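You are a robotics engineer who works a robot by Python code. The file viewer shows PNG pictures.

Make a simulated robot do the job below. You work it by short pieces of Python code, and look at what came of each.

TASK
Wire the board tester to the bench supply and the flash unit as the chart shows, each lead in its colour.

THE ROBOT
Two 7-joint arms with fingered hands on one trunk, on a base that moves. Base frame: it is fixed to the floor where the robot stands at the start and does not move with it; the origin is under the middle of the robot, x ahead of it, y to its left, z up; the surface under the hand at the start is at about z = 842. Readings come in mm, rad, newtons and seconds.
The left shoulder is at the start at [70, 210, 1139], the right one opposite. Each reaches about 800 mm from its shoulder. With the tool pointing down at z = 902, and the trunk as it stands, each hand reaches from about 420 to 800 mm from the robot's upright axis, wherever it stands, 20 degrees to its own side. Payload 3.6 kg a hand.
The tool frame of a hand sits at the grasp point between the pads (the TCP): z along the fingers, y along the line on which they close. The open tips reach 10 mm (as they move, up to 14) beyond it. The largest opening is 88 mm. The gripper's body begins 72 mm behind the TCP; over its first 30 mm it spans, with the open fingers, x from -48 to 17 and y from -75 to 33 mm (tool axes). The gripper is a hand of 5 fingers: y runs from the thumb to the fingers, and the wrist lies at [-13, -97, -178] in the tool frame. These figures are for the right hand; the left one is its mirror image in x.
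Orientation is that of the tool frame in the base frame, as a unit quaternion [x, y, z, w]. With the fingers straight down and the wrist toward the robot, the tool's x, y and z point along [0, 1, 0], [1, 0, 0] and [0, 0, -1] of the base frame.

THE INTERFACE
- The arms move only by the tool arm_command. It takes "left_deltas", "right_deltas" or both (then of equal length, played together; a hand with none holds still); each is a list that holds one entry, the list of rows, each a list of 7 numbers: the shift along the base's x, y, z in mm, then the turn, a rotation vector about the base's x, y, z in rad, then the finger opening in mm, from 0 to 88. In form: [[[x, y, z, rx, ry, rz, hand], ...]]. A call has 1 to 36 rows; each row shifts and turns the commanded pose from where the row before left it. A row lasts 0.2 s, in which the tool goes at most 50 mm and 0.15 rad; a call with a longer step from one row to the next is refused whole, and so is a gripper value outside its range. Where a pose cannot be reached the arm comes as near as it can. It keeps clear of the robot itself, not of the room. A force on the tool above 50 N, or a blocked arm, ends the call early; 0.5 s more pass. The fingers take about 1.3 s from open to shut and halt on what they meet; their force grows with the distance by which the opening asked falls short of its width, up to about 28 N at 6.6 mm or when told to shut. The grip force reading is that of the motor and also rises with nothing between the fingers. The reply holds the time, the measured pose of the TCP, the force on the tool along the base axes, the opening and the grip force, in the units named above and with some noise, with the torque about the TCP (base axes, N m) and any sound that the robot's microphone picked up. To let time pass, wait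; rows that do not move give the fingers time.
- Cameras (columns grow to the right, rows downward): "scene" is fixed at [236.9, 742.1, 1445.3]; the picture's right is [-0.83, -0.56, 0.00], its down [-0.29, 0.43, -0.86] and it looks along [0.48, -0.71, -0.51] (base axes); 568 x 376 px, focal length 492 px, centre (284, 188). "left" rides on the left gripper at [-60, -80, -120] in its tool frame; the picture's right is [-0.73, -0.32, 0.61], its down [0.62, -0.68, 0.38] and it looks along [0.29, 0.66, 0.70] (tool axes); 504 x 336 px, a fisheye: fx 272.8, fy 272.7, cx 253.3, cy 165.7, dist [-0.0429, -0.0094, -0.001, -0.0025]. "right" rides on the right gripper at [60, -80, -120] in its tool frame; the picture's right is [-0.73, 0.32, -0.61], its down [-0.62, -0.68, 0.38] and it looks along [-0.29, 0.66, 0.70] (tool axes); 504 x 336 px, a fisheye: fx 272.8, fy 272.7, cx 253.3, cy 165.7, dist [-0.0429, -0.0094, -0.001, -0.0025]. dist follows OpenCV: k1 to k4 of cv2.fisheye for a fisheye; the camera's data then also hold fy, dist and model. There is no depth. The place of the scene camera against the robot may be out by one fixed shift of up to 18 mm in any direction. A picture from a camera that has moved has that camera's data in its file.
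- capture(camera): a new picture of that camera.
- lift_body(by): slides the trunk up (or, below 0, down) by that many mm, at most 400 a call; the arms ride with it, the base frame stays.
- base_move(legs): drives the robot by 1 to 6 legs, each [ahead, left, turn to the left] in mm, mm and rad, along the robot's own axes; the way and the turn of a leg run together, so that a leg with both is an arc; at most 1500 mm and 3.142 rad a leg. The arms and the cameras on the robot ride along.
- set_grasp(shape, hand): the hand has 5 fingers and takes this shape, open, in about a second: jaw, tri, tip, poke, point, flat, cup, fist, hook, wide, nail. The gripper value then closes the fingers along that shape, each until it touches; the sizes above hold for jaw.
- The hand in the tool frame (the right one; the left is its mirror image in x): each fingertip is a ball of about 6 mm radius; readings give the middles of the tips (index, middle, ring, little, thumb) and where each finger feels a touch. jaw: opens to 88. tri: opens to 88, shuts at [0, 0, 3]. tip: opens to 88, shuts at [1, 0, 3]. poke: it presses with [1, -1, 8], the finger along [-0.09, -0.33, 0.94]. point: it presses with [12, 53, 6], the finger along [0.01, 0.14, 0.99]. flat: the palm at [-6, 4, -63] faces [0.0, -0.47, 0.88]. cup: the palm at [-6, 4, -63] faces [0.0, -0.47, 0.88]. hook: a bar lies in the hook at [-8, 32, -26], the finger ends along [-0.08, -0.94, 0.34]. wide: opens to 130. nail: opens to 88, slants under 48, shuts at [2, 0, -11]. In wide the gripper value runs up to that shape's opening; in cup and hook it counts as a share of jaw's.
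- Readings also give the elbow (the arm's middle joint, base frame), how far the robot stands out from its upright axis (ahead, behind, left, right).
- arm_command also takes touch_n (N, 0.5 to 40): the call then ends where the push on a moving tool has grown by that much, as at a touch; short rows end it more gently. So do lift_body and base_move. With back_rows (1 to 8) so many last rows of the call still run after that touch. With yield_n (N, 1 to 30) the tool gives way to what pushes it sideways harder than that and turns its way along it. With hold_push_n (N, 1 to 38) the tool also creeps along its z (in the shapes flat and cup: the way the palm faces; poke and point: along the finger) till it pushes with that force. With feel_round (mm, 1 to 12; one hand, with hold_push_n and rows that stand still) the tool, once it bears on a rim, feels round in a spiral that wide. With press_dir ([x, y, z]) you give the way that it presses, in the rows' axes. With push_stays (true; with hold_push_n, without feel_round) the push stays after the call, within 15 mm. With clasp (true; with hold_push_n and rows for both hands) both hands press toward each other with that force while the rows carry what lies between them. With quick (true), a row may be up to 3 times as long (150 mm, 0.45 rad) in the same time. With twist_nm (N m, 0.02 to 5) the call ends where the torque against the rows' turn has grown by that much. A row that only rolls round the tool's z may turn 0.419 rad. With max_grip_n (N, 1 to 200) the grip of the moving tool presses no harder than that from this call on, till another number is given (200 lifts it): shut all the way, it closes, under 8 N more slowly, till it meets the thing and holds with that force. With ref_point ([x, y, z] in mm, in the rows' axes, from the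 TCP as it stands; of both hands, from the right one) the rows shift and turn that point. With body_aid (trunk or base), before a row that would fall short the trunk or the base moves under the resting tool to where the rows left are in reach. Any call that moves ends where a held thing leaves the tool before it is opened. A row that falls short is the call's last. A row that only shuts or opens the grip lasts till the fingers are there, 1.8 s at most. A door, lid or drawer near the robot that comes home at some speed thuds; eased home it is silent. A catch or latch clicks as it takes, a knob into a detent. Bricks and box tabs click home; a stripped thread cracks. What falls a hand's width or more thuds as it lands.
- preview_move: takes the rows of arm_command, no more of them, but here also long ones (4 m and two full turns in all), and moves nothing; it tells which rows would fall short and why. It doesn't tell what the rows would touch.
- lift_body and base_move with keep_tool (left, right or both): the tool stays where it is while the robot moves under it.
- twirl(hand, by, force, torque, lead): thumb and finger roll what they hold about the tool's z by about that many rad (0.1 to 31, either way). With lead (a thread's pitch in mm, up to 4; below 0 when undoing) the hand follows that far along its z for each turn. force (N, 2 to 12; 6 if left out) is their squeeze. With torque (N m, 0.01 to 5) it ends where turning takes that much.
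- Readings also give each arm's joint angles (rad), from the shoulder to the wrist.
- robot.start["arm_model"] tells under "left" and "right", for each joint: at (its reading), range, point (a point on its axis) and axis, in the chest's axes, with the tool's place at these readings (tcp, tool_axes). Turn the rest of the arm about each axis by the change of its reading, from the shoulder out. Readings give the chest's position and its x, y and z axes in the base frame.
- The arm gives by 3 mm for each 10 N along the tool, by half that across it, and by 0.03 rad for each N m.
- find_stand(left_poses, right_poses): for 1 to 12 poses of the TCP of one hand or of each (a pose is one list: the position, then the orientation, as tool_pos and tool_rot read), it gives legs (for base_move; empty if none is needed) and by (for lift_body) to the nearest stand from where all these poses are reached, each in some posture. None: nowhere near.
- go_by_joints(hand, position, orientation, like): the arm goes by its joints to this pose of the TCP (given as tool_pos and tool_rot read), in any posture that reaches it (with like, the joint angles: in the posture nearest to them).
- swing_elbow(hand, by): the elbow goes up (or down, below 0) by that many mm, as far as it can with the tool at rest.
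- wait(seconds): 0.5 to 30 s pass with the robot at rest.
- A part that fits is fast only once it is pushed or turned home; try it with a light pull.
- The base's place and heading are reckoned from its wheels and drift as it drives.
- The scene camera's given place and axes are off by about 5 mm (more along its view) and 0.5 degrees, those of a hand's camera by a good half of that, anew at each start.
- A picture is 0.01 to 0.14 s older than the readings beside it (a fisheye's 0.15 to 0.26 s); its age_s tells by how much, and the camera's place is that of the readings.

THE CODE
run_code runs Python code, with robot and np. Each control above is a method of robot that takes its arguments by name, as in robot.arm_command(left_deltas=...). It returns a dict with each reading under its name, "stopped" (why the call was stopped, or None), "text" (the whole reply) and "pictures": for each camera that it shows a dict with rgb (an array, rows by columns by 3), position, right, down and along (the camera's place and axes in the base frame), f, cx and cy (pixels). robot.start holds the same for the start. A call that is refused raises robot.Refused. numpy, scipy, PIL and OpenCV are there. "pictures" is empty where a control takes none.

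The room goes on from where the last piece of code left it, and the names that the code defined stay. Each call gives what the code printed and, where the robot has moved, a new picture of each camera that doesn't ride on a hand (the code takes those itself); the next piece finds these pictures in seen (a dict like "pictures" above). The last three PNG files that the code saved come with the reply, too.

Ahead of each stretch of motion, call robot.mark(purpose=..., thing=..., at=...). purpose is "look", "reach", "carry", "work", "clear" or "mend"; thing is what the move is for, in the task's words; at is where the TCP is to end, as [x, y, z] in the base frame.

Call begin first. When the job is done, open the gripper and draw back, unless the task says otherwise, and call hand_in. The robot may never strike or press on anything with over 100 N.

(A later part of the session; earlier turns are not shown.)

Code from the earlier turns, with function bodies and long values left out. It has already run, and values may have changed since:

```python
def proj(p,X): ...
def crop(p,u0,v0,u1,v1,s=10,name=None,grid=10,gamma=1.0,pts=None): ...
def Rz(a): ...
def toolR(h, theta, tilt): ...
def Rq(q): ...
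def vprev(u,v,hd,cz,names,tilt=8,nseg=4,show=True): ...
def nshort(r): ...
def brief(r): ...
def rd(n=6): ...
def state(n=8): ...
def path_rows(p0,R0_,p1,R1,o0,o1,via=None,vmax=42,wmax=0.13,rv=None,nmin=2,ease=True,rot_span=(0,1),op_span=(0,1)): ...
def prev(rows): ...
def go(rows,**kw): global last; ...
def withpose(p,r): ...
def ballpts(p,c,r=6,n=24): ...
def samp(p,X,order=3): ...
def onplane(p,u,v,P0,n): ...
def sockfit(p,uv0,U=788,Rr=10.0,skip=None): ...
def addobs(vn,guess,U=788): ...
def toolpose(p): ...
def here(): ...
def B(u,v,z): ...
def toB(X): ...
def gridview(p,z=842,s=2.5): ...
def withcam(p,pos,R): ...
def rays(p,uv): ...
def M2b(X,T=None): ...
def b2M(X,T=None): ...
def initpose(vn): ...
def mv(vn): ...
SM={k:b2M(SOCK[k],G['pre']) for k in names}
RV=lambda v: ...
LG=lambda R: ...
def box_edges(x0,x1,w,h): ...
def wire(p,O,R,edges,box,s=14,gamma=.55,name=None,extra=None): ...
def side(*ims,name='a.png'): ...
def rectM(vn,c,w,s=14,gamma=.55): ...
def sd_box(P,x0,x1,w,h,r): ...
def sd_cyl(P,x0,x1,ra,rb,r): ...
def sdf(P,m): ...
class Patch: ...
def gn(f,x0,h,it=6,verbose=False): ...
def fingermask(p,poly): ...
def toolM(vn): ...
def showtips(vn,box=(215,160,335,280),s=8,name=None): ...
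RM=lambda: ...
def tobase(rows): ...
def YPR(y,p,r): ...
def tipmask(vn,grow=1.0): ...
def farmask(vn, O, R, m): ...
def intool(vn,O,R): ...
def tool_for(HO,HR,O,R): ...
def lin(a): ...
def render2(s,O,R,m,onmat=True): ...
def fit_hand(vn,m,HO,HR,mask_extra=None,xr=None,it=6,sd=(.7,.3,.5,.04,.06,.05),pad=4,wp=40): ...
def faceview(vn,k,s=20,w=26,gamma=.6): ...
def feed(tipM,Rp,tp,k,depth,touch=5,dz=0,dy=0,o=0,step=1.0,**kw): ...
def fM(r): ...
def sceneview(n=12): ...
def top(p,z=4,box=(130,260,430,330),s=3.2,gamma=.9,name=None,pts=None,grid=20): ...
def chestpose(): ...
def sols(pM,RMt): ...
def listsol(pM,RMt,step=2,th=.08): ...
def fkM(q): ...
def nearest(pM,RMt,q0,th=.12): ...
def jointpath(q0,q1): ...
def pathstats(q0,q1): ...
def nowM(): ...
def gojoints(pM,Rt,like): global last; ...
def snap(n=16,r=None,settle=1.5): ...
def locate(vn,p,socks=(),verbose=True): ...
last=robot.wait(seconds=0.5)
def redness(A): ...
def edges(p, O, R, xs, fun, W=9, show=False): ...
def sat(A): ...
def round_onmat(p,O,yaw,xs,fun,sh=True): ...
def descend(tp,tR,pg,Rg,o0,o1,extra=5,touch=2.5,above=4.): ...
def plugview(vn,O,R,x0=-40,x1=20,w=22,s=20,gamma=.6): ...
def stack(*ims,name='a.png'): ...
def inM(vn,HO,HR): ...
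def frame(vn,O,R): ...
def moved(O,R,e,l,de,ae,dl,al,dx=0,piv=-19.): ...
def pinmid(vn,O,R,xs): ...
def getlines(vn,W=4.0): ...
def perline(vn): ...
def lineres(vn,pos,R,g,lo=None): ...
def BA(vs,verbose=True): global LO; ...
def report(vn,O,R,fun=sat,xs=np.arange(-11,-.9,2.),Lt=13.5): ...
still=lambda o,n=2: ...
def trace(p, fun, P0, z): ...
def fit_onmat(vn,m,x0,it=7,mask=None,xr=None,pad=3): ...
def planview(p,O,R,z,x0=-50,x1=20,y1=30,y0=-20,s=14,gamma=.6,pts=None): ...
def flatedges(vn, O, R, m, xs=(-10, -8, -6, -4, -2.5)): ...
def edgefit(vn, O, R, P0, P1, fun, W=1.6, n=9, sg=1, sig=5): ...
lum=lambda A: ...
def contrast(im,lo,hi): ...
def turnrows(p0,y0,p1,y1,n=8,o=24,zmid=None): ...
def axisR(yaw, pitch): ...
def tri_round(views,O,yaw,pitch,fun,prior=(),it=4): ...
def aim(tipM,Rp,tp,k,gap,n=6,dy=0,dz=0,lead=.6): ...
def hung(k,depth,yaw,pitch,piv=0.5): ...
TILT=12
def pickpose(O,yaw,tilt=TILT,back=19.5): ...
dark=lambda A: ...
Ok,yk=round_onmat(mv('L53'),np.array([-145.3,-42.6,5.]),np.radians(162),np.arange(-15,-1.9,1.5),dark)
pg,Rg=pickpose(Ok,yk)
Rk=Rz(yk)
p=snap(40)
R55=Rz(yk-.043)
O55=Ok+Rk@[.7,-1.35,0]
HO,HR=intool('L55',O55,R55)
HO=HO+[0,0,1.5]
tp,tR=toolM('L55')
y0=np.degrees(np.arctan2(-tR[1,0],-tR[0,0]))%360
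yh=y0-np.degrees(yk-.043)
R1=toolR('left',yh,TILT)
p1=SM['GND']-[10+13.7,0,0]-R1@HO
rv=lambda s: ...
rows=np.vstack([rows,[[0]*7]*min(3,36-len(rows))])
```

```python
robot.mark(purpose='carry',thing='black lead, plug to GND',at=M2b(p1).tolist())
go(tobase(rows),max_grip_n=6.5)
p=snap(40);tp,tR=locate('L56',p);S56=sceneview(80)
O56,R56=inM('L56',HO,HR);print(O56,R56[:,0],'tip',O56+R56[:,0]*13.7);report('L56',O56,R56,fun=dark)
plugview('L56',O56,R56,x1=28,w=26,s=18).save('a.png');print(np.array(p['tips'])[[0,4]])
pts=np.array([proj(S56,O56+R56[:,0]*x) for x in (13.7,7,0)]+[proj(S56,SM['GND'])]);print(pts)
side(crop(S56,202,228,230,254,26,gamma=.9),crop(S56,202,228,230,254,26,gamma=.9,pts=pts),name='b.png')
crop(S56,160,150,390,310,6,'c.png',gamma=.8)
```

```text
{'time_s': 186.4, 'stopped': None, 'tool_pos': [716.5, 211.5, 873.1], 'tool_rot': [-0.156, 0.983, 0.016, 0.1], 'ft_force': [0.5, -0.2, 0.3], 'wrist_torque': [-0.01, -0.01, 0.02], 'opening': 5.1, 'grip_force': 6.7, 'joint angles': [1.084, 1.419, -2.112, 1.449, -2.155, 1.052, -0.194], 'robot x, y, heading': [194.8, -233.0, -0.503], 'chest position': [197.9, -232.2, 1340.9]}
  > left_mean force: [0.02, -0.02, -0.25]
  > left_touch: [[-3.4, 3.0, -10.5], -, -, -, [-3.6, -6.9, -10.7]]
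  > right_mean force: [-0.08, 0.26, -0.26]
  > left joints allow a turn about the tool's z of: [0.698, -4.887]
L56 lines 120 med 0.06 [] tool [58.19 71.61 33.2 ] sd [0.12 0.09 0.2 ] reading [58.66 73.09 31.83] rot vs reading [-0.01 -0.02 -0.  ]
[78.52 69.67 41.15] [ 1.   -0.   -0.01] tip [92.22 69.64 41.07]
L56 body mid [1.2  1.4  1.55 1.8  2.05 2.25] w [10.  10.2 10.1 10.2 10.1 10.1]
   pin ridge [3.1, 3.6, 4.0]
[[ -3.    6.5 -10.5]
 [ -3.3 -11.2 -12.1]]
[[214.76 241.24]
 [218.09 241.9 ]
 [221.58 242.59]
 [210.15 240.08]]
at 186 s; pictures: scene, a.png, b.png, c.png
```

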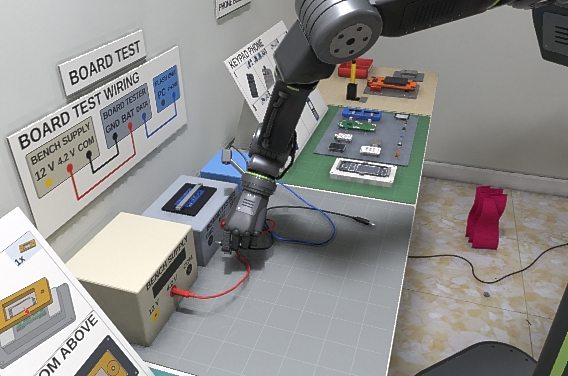

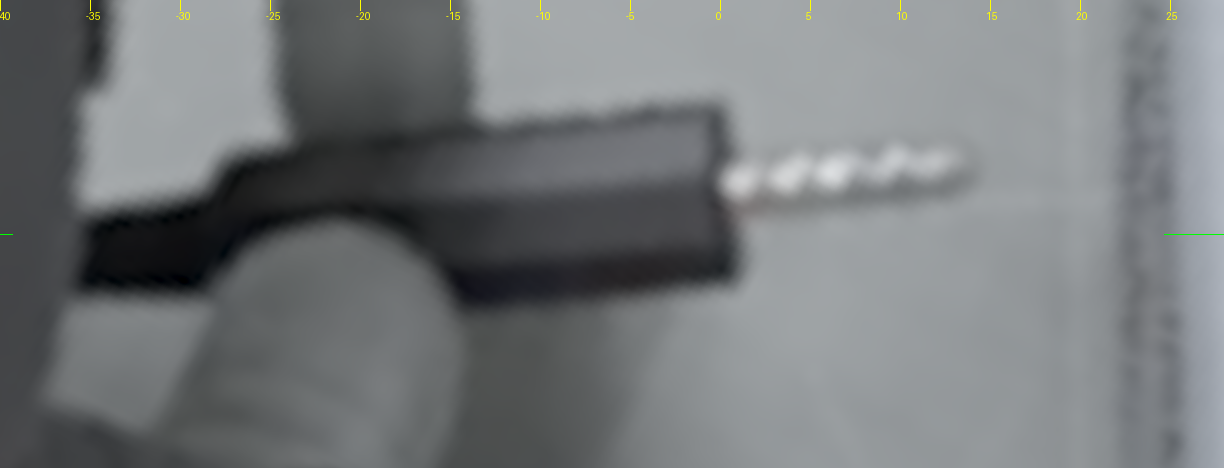

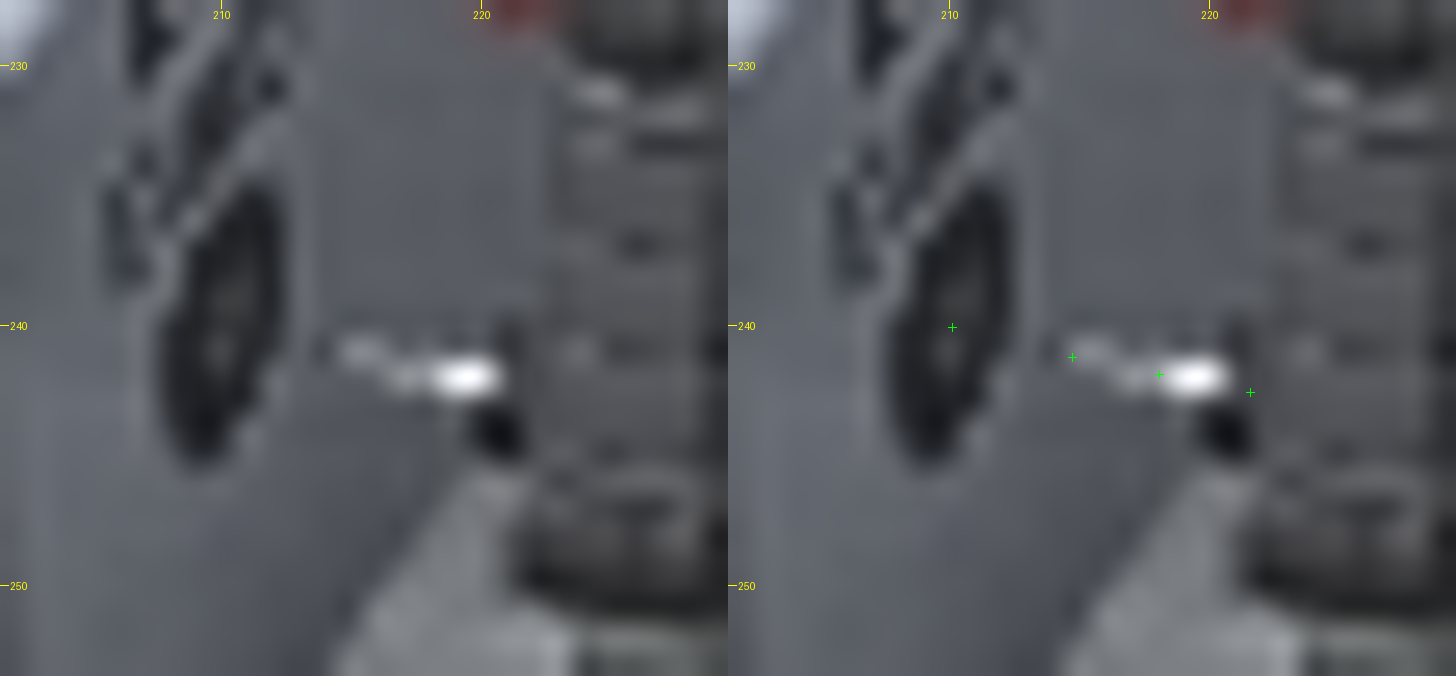

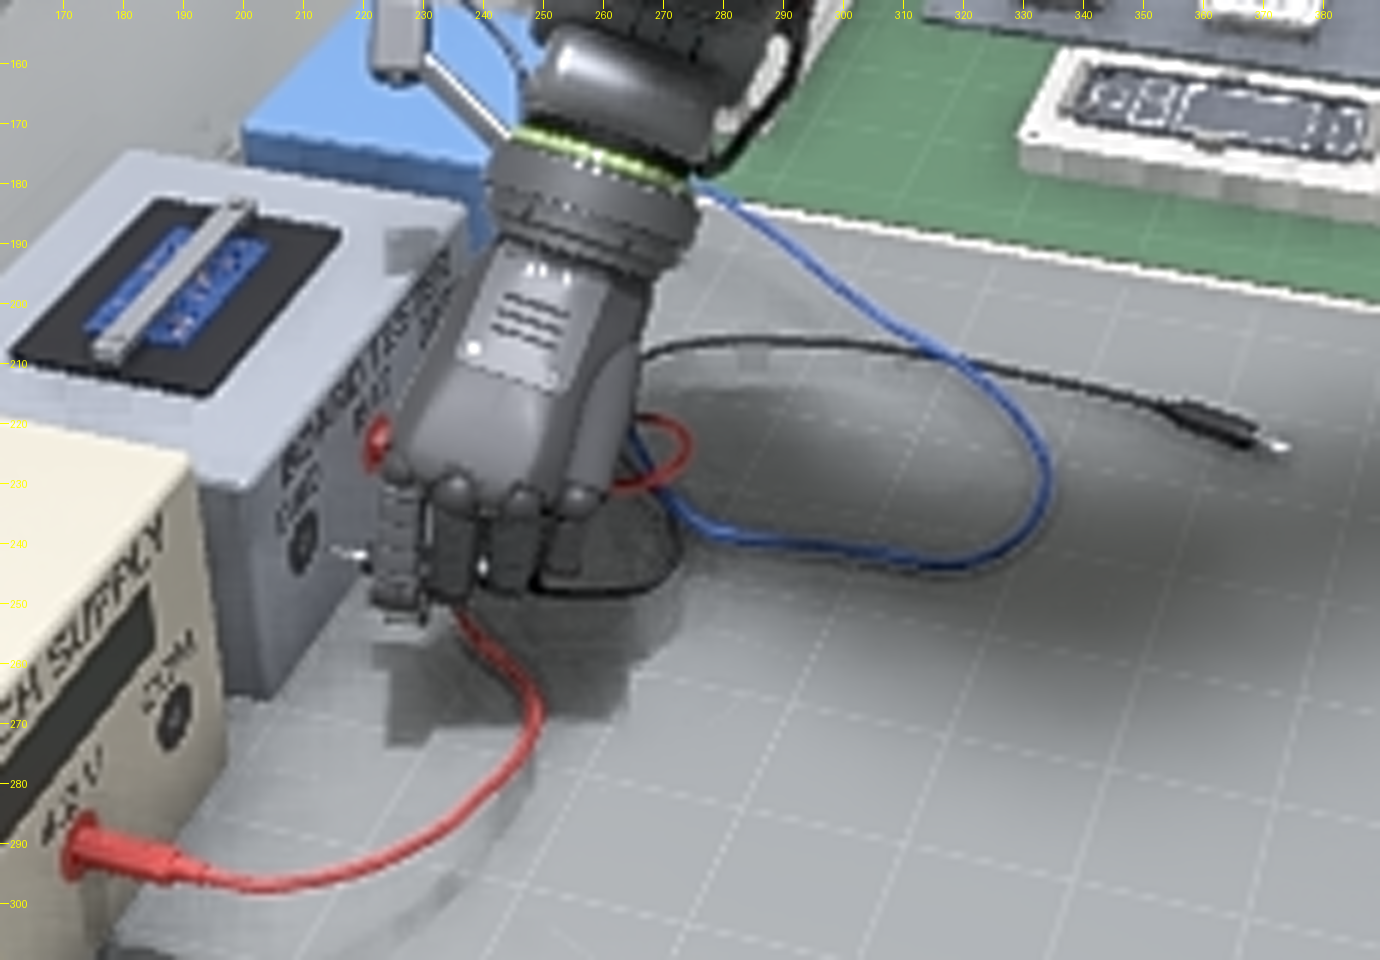

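```python
e,l=frame('L56',O56,R56)
Ox,Rx=moved(O56,R56,e,l,.25,.105,0.1,0.,dx=.45,piv=-20);report('L56',Ox,Rx,fun=dark)
print([proj(S56,Ox+Rx[:,0]*x).round(2) for x in (13.7,7,0)],'tip',Ox+Rx[:,0]*13.7)
HO,HR=intool('L56',Ox,Rx);print(HO,HR[:,0])
tp,tR=toolM('L56');rows=aim(Ox+Rx[:,0]*13.7,Rx,tp,'GND',4,n=5,lead=.8)
rows=tobase(np.vstack([rows,[[0]*7]*3]))
robot.mark(purpose='work',thing='black lead, plug into GND',at=M2b(tp+[5,0,0]).tolist())
if prev(rows):
    go(rows)
    p=snap(40);tp,tR=locate('L57',p);S57=sceneview(80)
    O57,R57=inM('L57',HO,HR);print(O57,R57[:,0],'tip',O57+R57[:,0]*13.7);report('L57',O57,R57,fun=dark)
    stack(plugview('L56',Ox,Rx,x1=25,w=22,s=18),plugview('L57',O57,R57,x1=25,w=22,s=18),name='a.png');print(np.array(p['tips'])[[0,4]])
    pts=np.array([proj(S57,O57+R57[:,0]*x) for x in (13.7,7,0)]+[proj(S57,SM['GND'])]);print(pts)
    side(crop(S57,202,228,230,254,26,gamma=.9),crop(S57,202,228,230,254,26,gamma=.9,pts=pts),name='b.png')
```

```text
L56 body mid [0.   0.   0.   0.05 0.1  0.1 ] w [10.  10.2 10.  10.1 10.  10. ]
   pin ridge [0.6, 0.7, 0.6]
[array([213.8, 241.3]), array([217.28, 241.93]), array([220.92, 242.6 ])] tip [92.51 72.77 43.16]
[-22.12  -0.94  -4.92] [-0.99  0.04  0.15]
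corr [ 4.46 -0.    0.28] [ 0.    2.84 -4.95]
preview: every row is in reach
{'time_s': 188.1, 'stopped': None, 'tool_pos': [720.9, 212.1, 873.9], 'tool_rot': [-0.113, 0.99, 0.007, 0.08], 'ft_force': [-1.4, 0.2, -0.3], 'wrist_torque': [0.04, -0.02, -0.03], 'opening': 4.9, 'grip_force': 6.4, 'joint angles': [1.086, 1.426, -2.11, 1.433, -2.159, 1.021, -0.305], 'robot x, y, heading': [194.8, -233.0, -0.503], 'chest position': [198.0, -232.2, 1340.9]}
  > left_mean force: [0.05, 0.05, -0.33]
  > left_touch: [[-3.0, 2.7, -9.7], -, -, -, [-2.5, -6.5, -11.3]]
  > right_mean force: [0.13, -0.43, 0.1]
  > left joints allow a turn about the tool's z of: [0.698, -1.745]
L57 lines 106 med 0.06 [] tool [63.05 71.47 33.02] sd [0.14 0.1  0.23] reading [63.06 72.49 32.63] rot vs reading [-0.03  0.01 -0.08]
[84.03 69.63 41.43] [ 1.   -0.    0.01] tip [97.73 69.59 41.52]
L57 body mid [-0.85 -0.95 -1.05 -1.2  -1.35  1.75] w [ 9.9 10.1 10.1 10.2 10.3  3.5]
   pin ridge [-1.0, -1.4, -1.8]
[[ -3.    6.5 -10.5]
 [ -2.1 -10.3 -12.7]]
[[212.02 240.48]
 [215.34 241.17]
 [218.82 241.9 ]
 [210.15 240.08]]
at 188 s; pictures: scene, a.png, b.png
```

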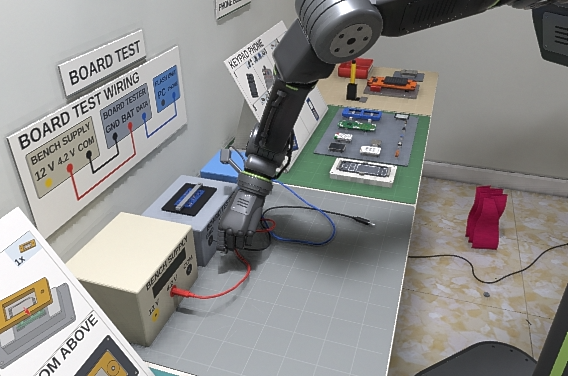

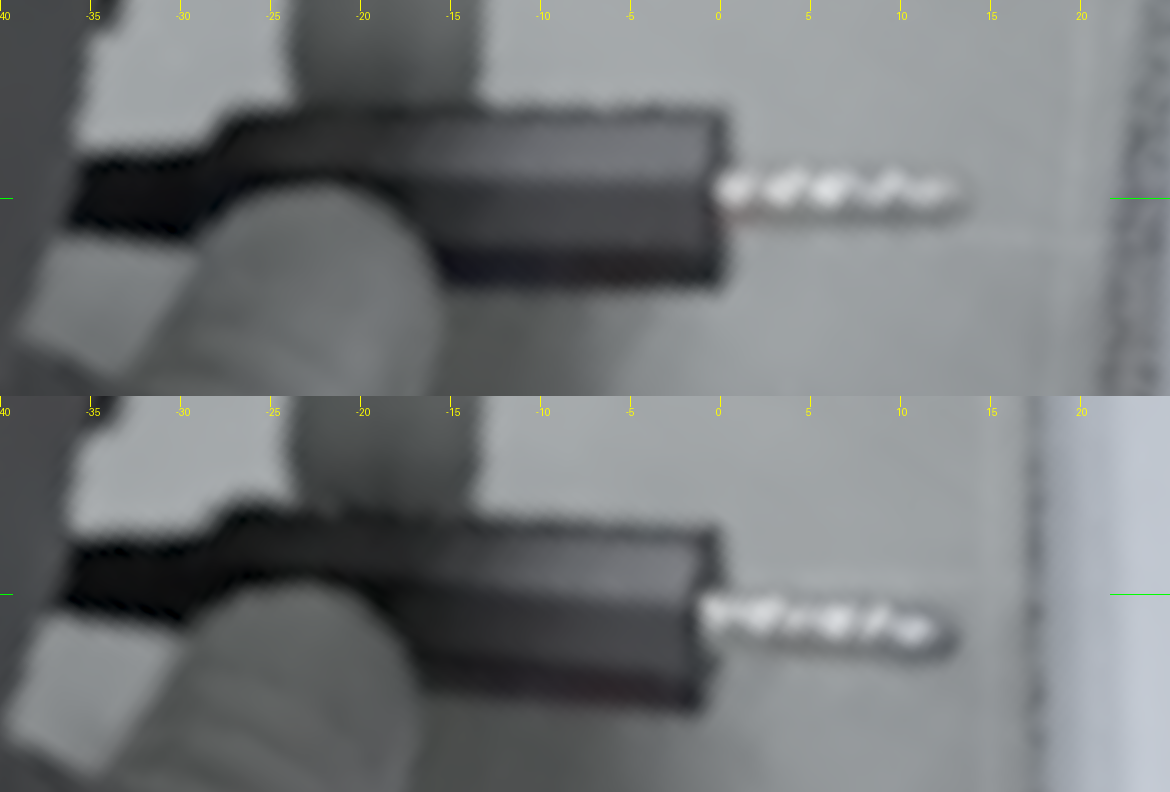

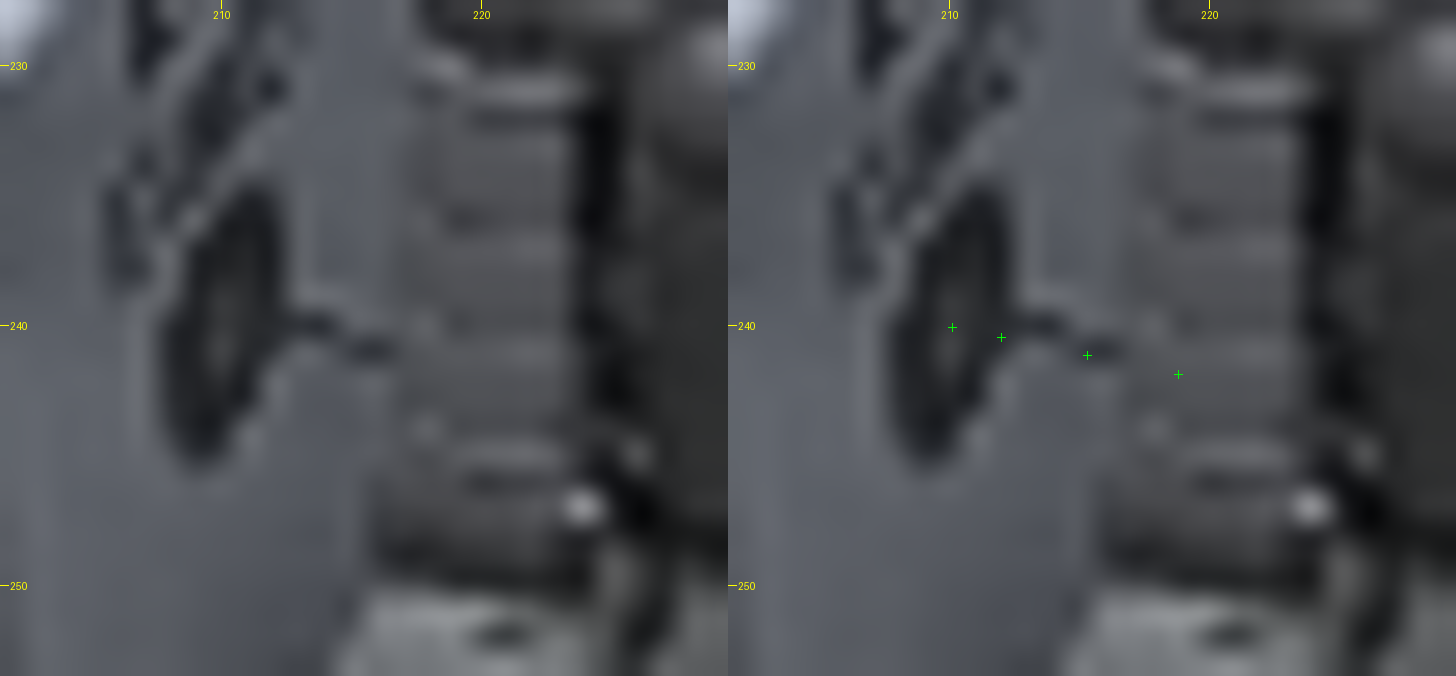

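```python
e,l=frame('L57',O57,R57)
Ox,Rx=moved(O57,R57,e,l,-.2,-.065,0.15,0.04,dx=-.6,piv=-20);report('L57',Ox,Rx,fun=dark)
print([proj(S57,Ox+Rx[:,0]*x).round(2) for x in (13.7,7,0)],'tip',Ox+Rx[:,0]*13.7)
HO,HR=intool('L57',Ox,Rx);print(HO,HR[:,0])
tp,tR=toolM('L57');rows=aim(Ox+Rx[:,0]*13.7,Rx,tp,'GND',2.3,n=4,lead=.9)
rows=tobase(np.vstack([rows,[[0]*7]*3]))
if prev(rows):
    go(rows,touch_n=2.5)
    p=snap(40);tp,tR=locate('L58',p);S58=sceneview(80)
    O58,R58=inM('L58',HO,HR);print(O58,R58[:,0],'tip',O58+R58[:,0]*13.7);report('L58',O58,R58,fun=dark)
    stack(plugview('L57',Ox,Rx,x1=25,w=22,s=18),plugview('L58',O58,R58,x1=25,w=22,s=18),name='a.png');print(np.array(p['tips'])[[0,4]])
    pts=np.array([proj(S58,O58+R58[:,0]*x) for x in (13.7,7,0)]+[proj(S58,SM['GND'])]);print(pts)
    side(crop(S58,202,228,230,254,26,gamma=.9),crop(S58,202,228,230,254,26,gamma=.9,pts=pts),name='b.png')
```

```text
L57 body mid [-0.05  0.    0.05  0.05  0.05  0.  ] w [ 9.9 10.  10.1 10.1 10.1 10.2]
   pin ridge [0.7, 0.6, 0.5]
[array([213.02, 239.69]), array([216.21, 240.54]), array([219.55, 241.43])] tip [97.03 66.78 41.44]
[-21.53  -2.74  -4.97] [-0.99 -0.03  0.16]
corr [1.76 0.31 0.43] [-0.    0.24  4.52]
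preview: every row is in reach
{'time_s': 189.7, 'stopped': None, 'tool_pos': [721.5, 213.0, 874.0], 'tool_rot': [-0.153, 0.985, 0.009, 0.077], 'ft_force': [0.0, 0.3, 0.3], 'wrist_torque': [0.0, 0.0, 0.0], 'opening': 4.9, 'grip_force': 6.7, 'joint angles': [1.084, 1.405, -2.096, 1.391, -2.082, 1.049, -0.302], 'robot x, y, heading': [194.8, -233.0, -0.503], 'chest position': [198.0, -232.2, 1340.9]}
  > left_mean force: [-0.06, 0.24, -0.29]
  > left_touch: [[-3.2, 2.5, -10.8], -, -, -, [-1.4, -7.2, -10.4]]
  > right_mean force: [0.16, -0.06, -0.06]
  > left joints allow a turn about the tool's z of: [0.873, -1.571]
L58 lines 113 med 0.07 [] tool [63.94 72.6  33.72] sd [0.17 0.11 0.21] reading [63.88 73.2  32.73] rot vs reading [ 0.1  -0.01  0.03]
[84.53 70.67 41.96] [ 1.  0. -0.] tip [98.23 70.72 41.95]
L58 body mid [-0.05 -0.05 -0.05 -0.1  -0.05 -0.15] w [ 9.9 10.1 10.1 10.2 10.3 10.1]
   pin ridge [0.6, 0.4, 0.2]
[[ -3.    6.5 -10.5]
 [ -2.1 -10.3 -12.7]]
[[211.49 240.6 ]
 [214.82 241.26]
 [218.32 241.95]
 [210.15 240.08]]
at 190 s; pictures: scene, a.png, b.png
```

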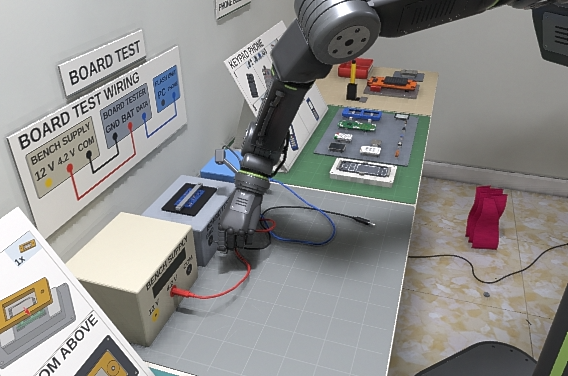

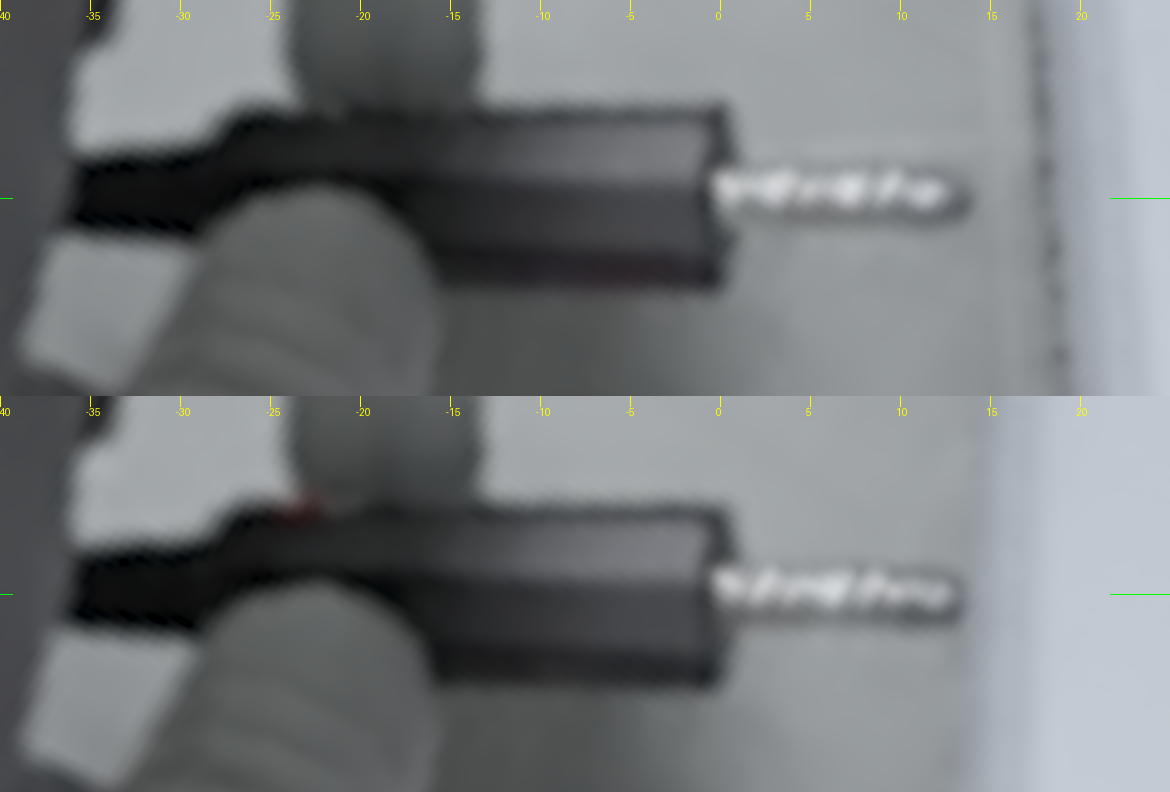

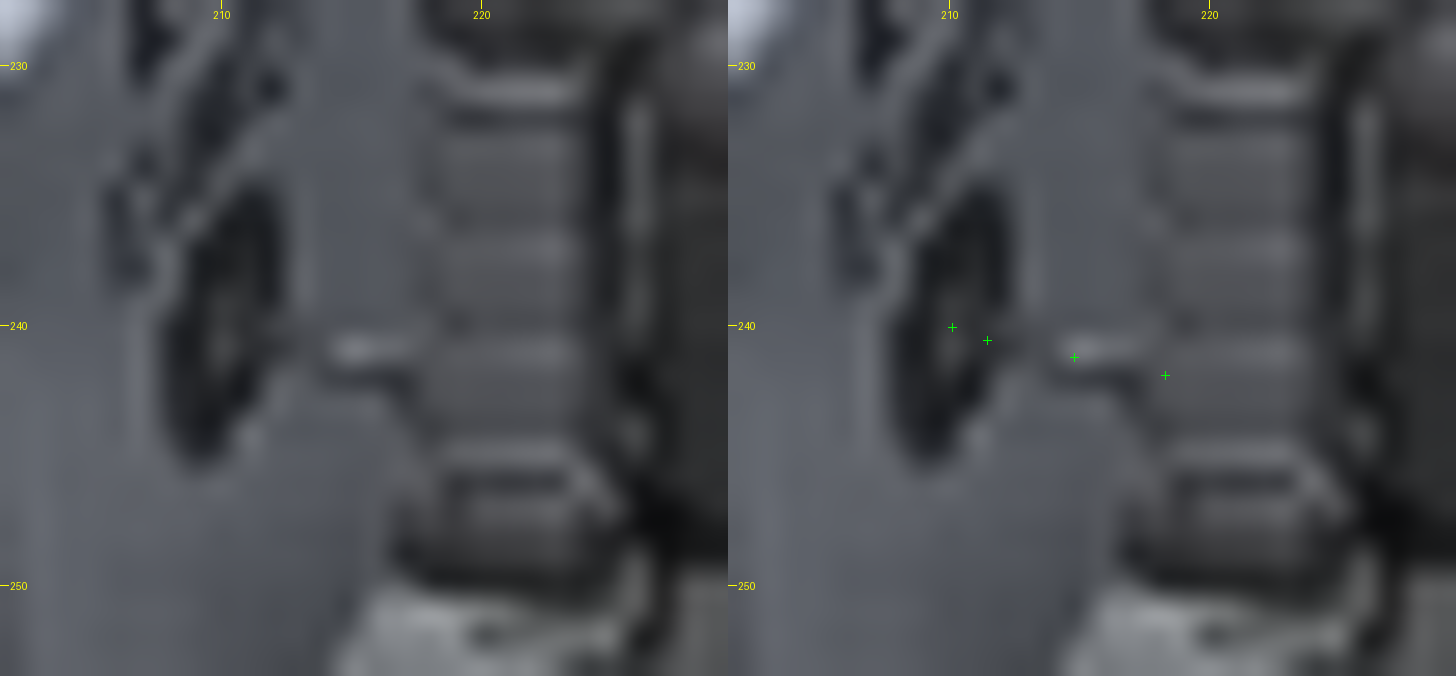

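```python
rows=tobase([[.8,-.35,-.05,0,0,0,0],[.9,-.2,0,0,0,0,0]]+[[.9,0,0,0,0,0,0]]*6+[[0]*7]*2)
go(rows,touch_n=3)
print(fM(last))
p=snap(30);tp,tR=locate('L59',p);S59=sceneview(40)
O59,R59=inM('L59',HO,HR);print(O59,R59[:,0],'tip',O59+R59[:,0]*13.7);report('L59',O59,R59,fun=dark)
stack(plugview('L58',O58,R58,x1=25,w=22,s=18),plugview('L59',O59,R59,x1=25,w=22,s=18),name='a.png');print(np.array(p['tips'])[[0,4]])
pts=np.array([proj(S59,O59+R59[:,0]*x) for x in (7,0)]+[proj(S59,SM['GND'])]);print(pts)
side(crop(S59,202,228,230,254,26,gamma=.9),crop(S59,202,228,230,254,26,gamma=.9,pts=pts),name='b.png')
```

```text
{'time_s': 191.9, 'stopped': None, 'tool_pos': [728.8, 214.1, 875.0], 'tool_rot': [-0.153, 0.985, 0.009, 0.077], 'ft_force': [-2.9, -0.3, -0.6], 'wrist_torque': [0.0, -0.03, -0.01], 'opening': 5.3, 'grip_force': 6.2, 'joint angles': [1.082, 1.389, -2.091, 1.358, -2.065, 1.042, -0.325], 'robot x, y, heading': [194.7, -233.0, -0.503], 'chest position': [197.3, -232.5, 1340.9]}
  > left_mean force: [-2.81, -1.51, 0.1]
  > left_touch: [[-3.0, 2.7, -9.9], -, -, -, [-2.6, -7.0, -10.7]]
  > right_mean force: [0.2, 0.15, -0.06]
  > left joints allow a turn about the tool's z of: [0.873, -1.396]
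[-3.11 -0.7   0.1 ]
L59 lines 105 med 0.06 [] tool [70.62 71.61 33.14] sd [0.17 0.12 0.24] reading [71.21 72.31 33.73] rot vs reading [ 0.06 -0.09  0.01]
[91.2  69.68 41.42] [1. 0. 0.] tip [104.9   69.73  41.43]
L59 body mid [0.2  0.3  0.3  0.35 0.4  0.4 ] w [10.  10.  10.  10.1 10.2 10. ]
   pin ridge [1.0, -5.0, -5.0]
[[ -3.    6.5 -10.5]
 [ -2.1 -10.3 -12.7]]
[[211.76 240.51]
 [215.24 241.2 ]
 [210.15 240.08]]
at 192 s; pictures: scene, a.png, b.png
```

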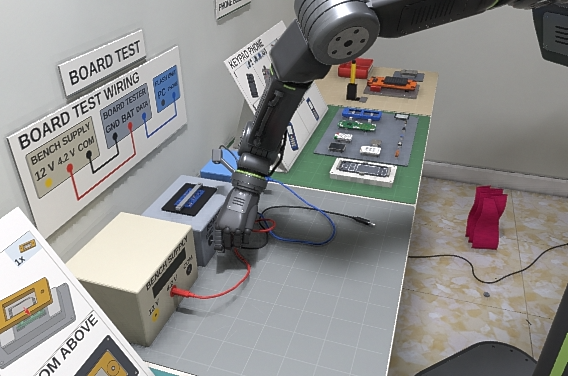

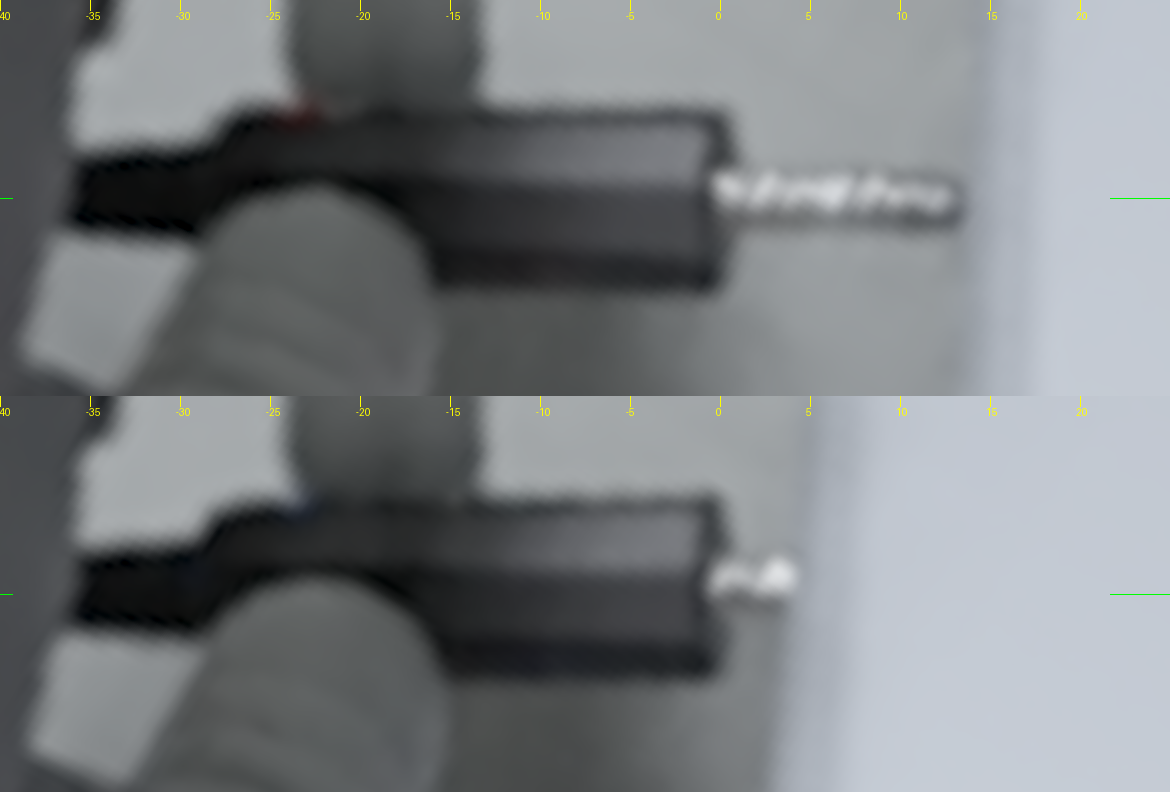

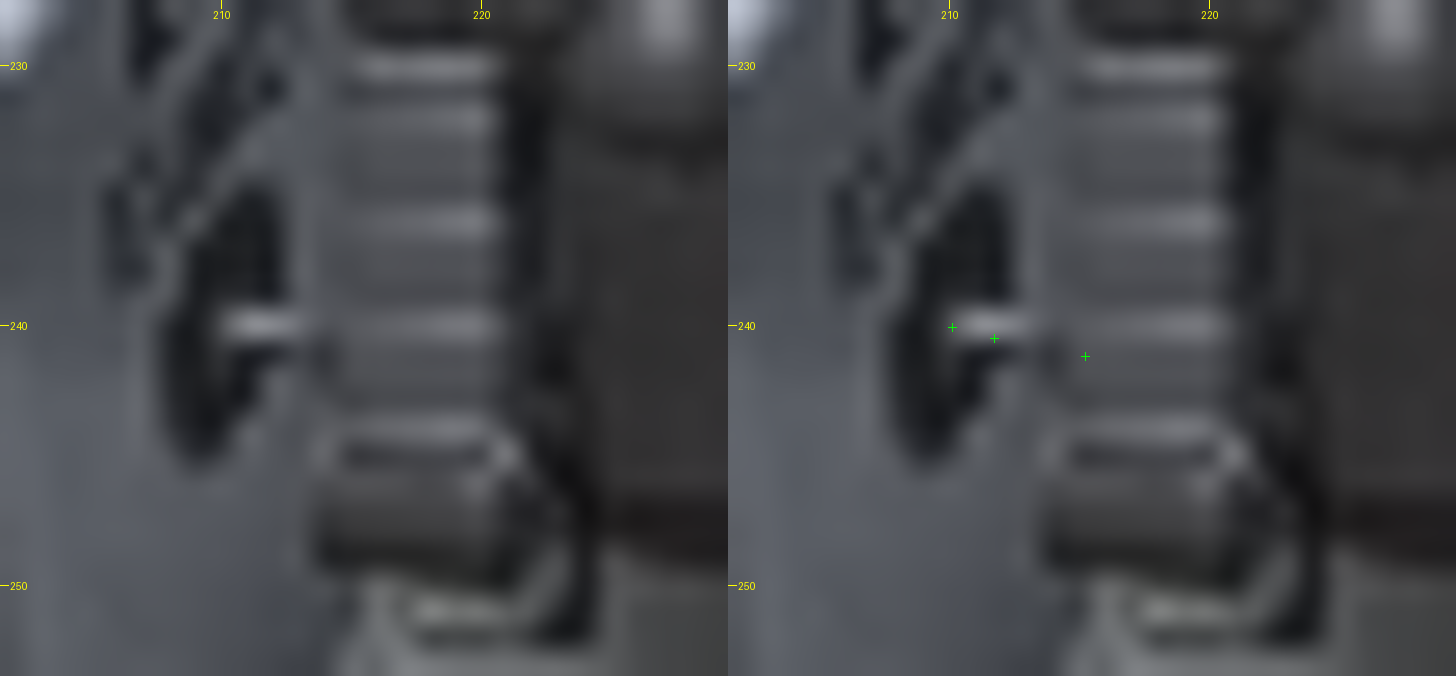

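```python
robot.mark(purpose='work',thing='black lead, press the plug home in GND',at=M2b(tp+[11,0,0]).tolist())
rows=tobase([[1.15,-.06,0,0,0,0,0]]*12+[[0]*7]*2)
go(rows,touch_n=11,max_grip_n=13)
print(fM(last))
p=snap(30);tp,tR=locate('L60',p)
Oh,Rh=hung('GND',13.7,0,0)
stack(plugview('L59',Oh,Rh,x0=-45,x1=15,w=30,s=16),plugview('L60',Oh,Rh,x0=-45,x1=15,w=30,s=16),name='a.png');print(np.array(p['tips'])[[0,4]])
```

```text
{'time_s': 194.9, 'stopped': None, 'tool_pos': [739.7, 215.5, 874.9], 'tool_rot': [-0.154, 0.985, 0.01, 0.078], 'ft_force': [-7.7, -1.1, 0.5], 'wrist_torque': [0.0, -0.11, -0.03], 'opening': 3.2, 'grip_force': 13.0, 'joint angles': [1.08, 1.363, -2.08, 1.299, -2.032, 1.037, -0.367], 'robot x, y, heading': [194.8, -233.0, -0.503], 'chest position': [194.0, -233.0, 1341.4]}
  > left_mean force: [-8.16, -1.16, 0.7]
  > left_touch: [[-1.3, 4.0, -7.8], -, -, -, [-0.8, -7.4, -10.3]]
  > right_mean force: [-0.17, -0.24, 0.33]
  > left joints allow a turn about the tool's z of: [0.873, -1.222]
  > heard: snap
[-8.17  1.06  0.7 ]
L60 lines 74 med 0.05 [] tool [82.57 70.35 34.34] sd [0.32 0.19 0.33] reading [82.09 70.75 33.63] rot vs reading [-0.02 -0.06  0.01]
[[ -3.    6.5 -10.5]
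 [ -1.6  -9.9 -12.1]]
at 195 s; pictures: scene, a.png
```

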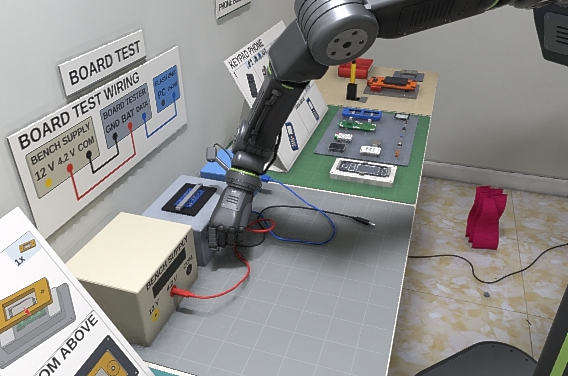

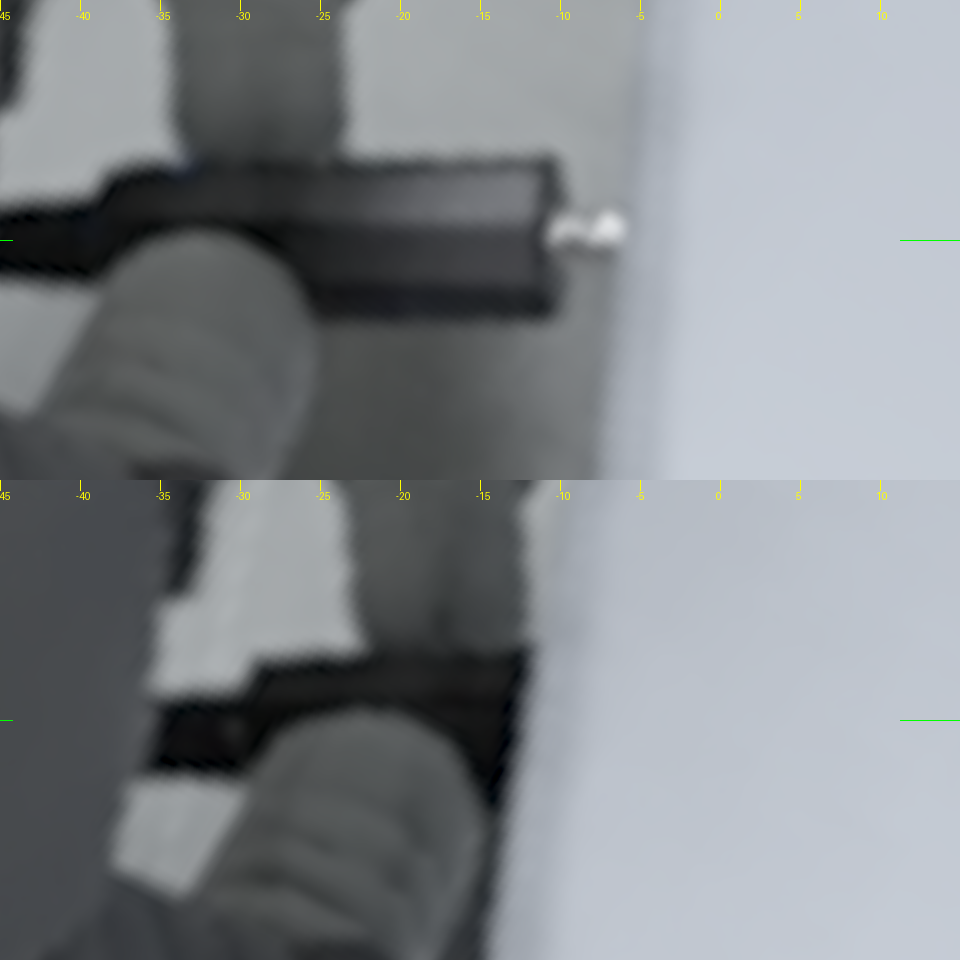

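```python
go(tobase([[.9,.4,0,0,0,0,0]]*2+[[0]*7]*3),touch_n=6)
print(fM(last))
p=snap(30);tp,tR=locate('L61',p)
stack(plugview('L60',Oh,Rh,x0=-45,x1=0,w=22,s=20),plugview('L61',Oh,Rh,x0=-45,x1=0,w=22,s=20),name='a.png');print(np.array(p['tips'])[[0,4]])
```

```text
{'time_s': 196.1, 'stopped': None, 'tool_pos': [740.2, 215.9, 874.7], 'tool_rot': [-0.154, 0.985, 0.01, 0.078], 'ft_force': [-10.5, -1.8, 1.6], 'wrist_torque': [-0.01, -0.09, 0.0], 'opening': 3.5, 'grip_force': 12.6, 'joint angles': [1.077, 1.358, -2.08, 1.29, -2.026, 1.033, -0.372], 'robot x, y, heading': [194.7, -233.0, -0.503], 'chest position': [194.9, -232.9, 1340.8]}
  > left_mean force: [-10.06, -2.2, 1.41]
  > left_touch: [[-2.1, 4.0, -7.5], -, -, -, [0.0, -7.2, -10.4]]
  > right_mean force: [-0.1, 0.23, -0.18]
  > left joints allow a turn about the tool's z of: [0.873, -1.222]
[-10.28   0.57   1.41]
L61 lines 69 med 0.05 [] tool [83.32 70.74 34.12] sd [0.32 0.18 0.36] reading [82.68 71.   33.43] rot vs reading [-0.01 -0.03  0.04]
[[ -3.    6.5 -10.5]
 [ -1.6  -9.9 -12.1]]
at 196 s; pictures: scene, a.png
```

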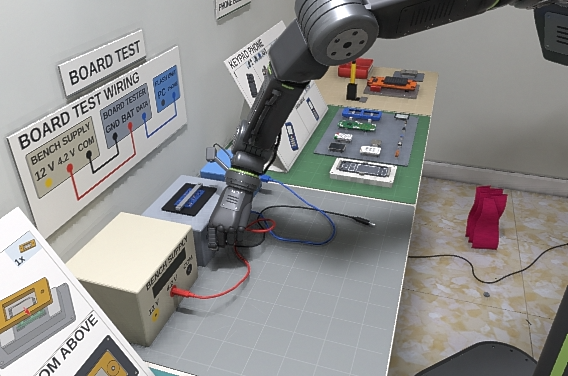

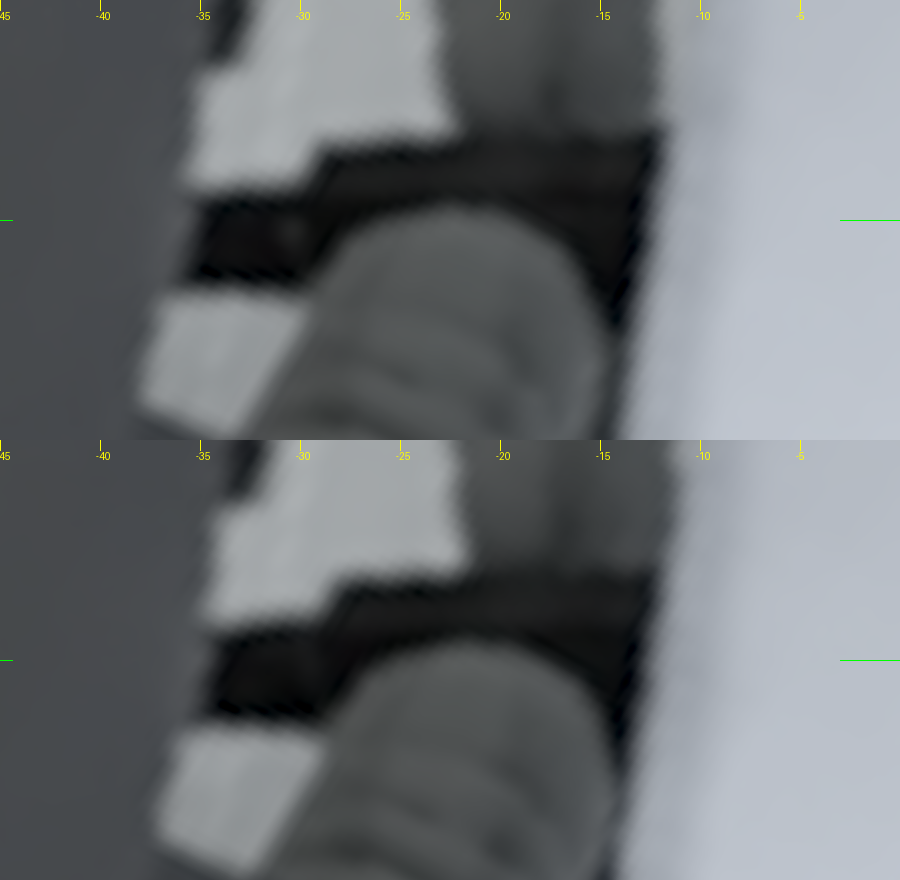

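```python
robot.mark(purpose='work',thing='black lead, light pull on the plug in GND',at=M2b(tp+[-3,0,0]).tolist())
go(tobase([[-2.3,.25,0,0,0,0,0]]*3+[[-1.5,.1,0,0,0,0,0]]+[[0]*7]*3),max_grip_n=11)
print(fM(last))
p=snap(30);tp,tR=locate('L62',p);S62=sceneview(40)
stack(plugview('L61',Oh,Rh,x0=-45,x1=0,w=22,s=20),plugview('L62',Oh,Rh,x0=-45,x1=0,w=22,s=20),name='a.png')
top(S62,z=4,box=(130,240,460,330),s=3.2,name='b.png')
side(top(S62,z=5,box=(-100,-95,70,90),s=8,gamma=.7,grid=10),top(mv('L41'),z=5,box=(-100,-95,70,90),s=8,gamma=.7,grid=10),name='c.png')
```

```text
{'time_s': 197.7, 'stopped': None, 'tool_pos': [737.1, 215.7, 874.1], 'tool_rot': [-0.153, 0.985, 0.01, 0.077], 'ft_force': [3.1, -0.1, 0.8], 'wrist_torque': [-0.01, -0.01, -0.01], 'opening': 3.8, 'grip_force': 11.1, 'joint angles': [1.077, 1.375, -2.08, 1.321, -2.046, 1.037, -0.354], 'robot x, y, heading': [194.9, -233.0, -0.503], 'chest position': [197.9, -233.1, 1341.0]}
  > left_mean force: [1.35, -0.37, 2.67]
  > left_touch: [[-4.0, 4.1, -9.4], -, -, -, [-2.9, -7.3, -9.6]]
  > right_mean force: [0.06, 0.19, 0.21]
  > left joints allow a turn about the tool's z of: [0.873, -1.222]
[ 1.2  -0.72  2.67]
L62 lines 77 med 0.05 [] tool [79.75 71.2  33.59] sd [0.2  0.15 0.35] reading [79.64 71.63 32.83] rot vs reading [-0.15 -0.16 -0.06]
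at 198 s; pictures: scene, a.png, b.png, c.png
```

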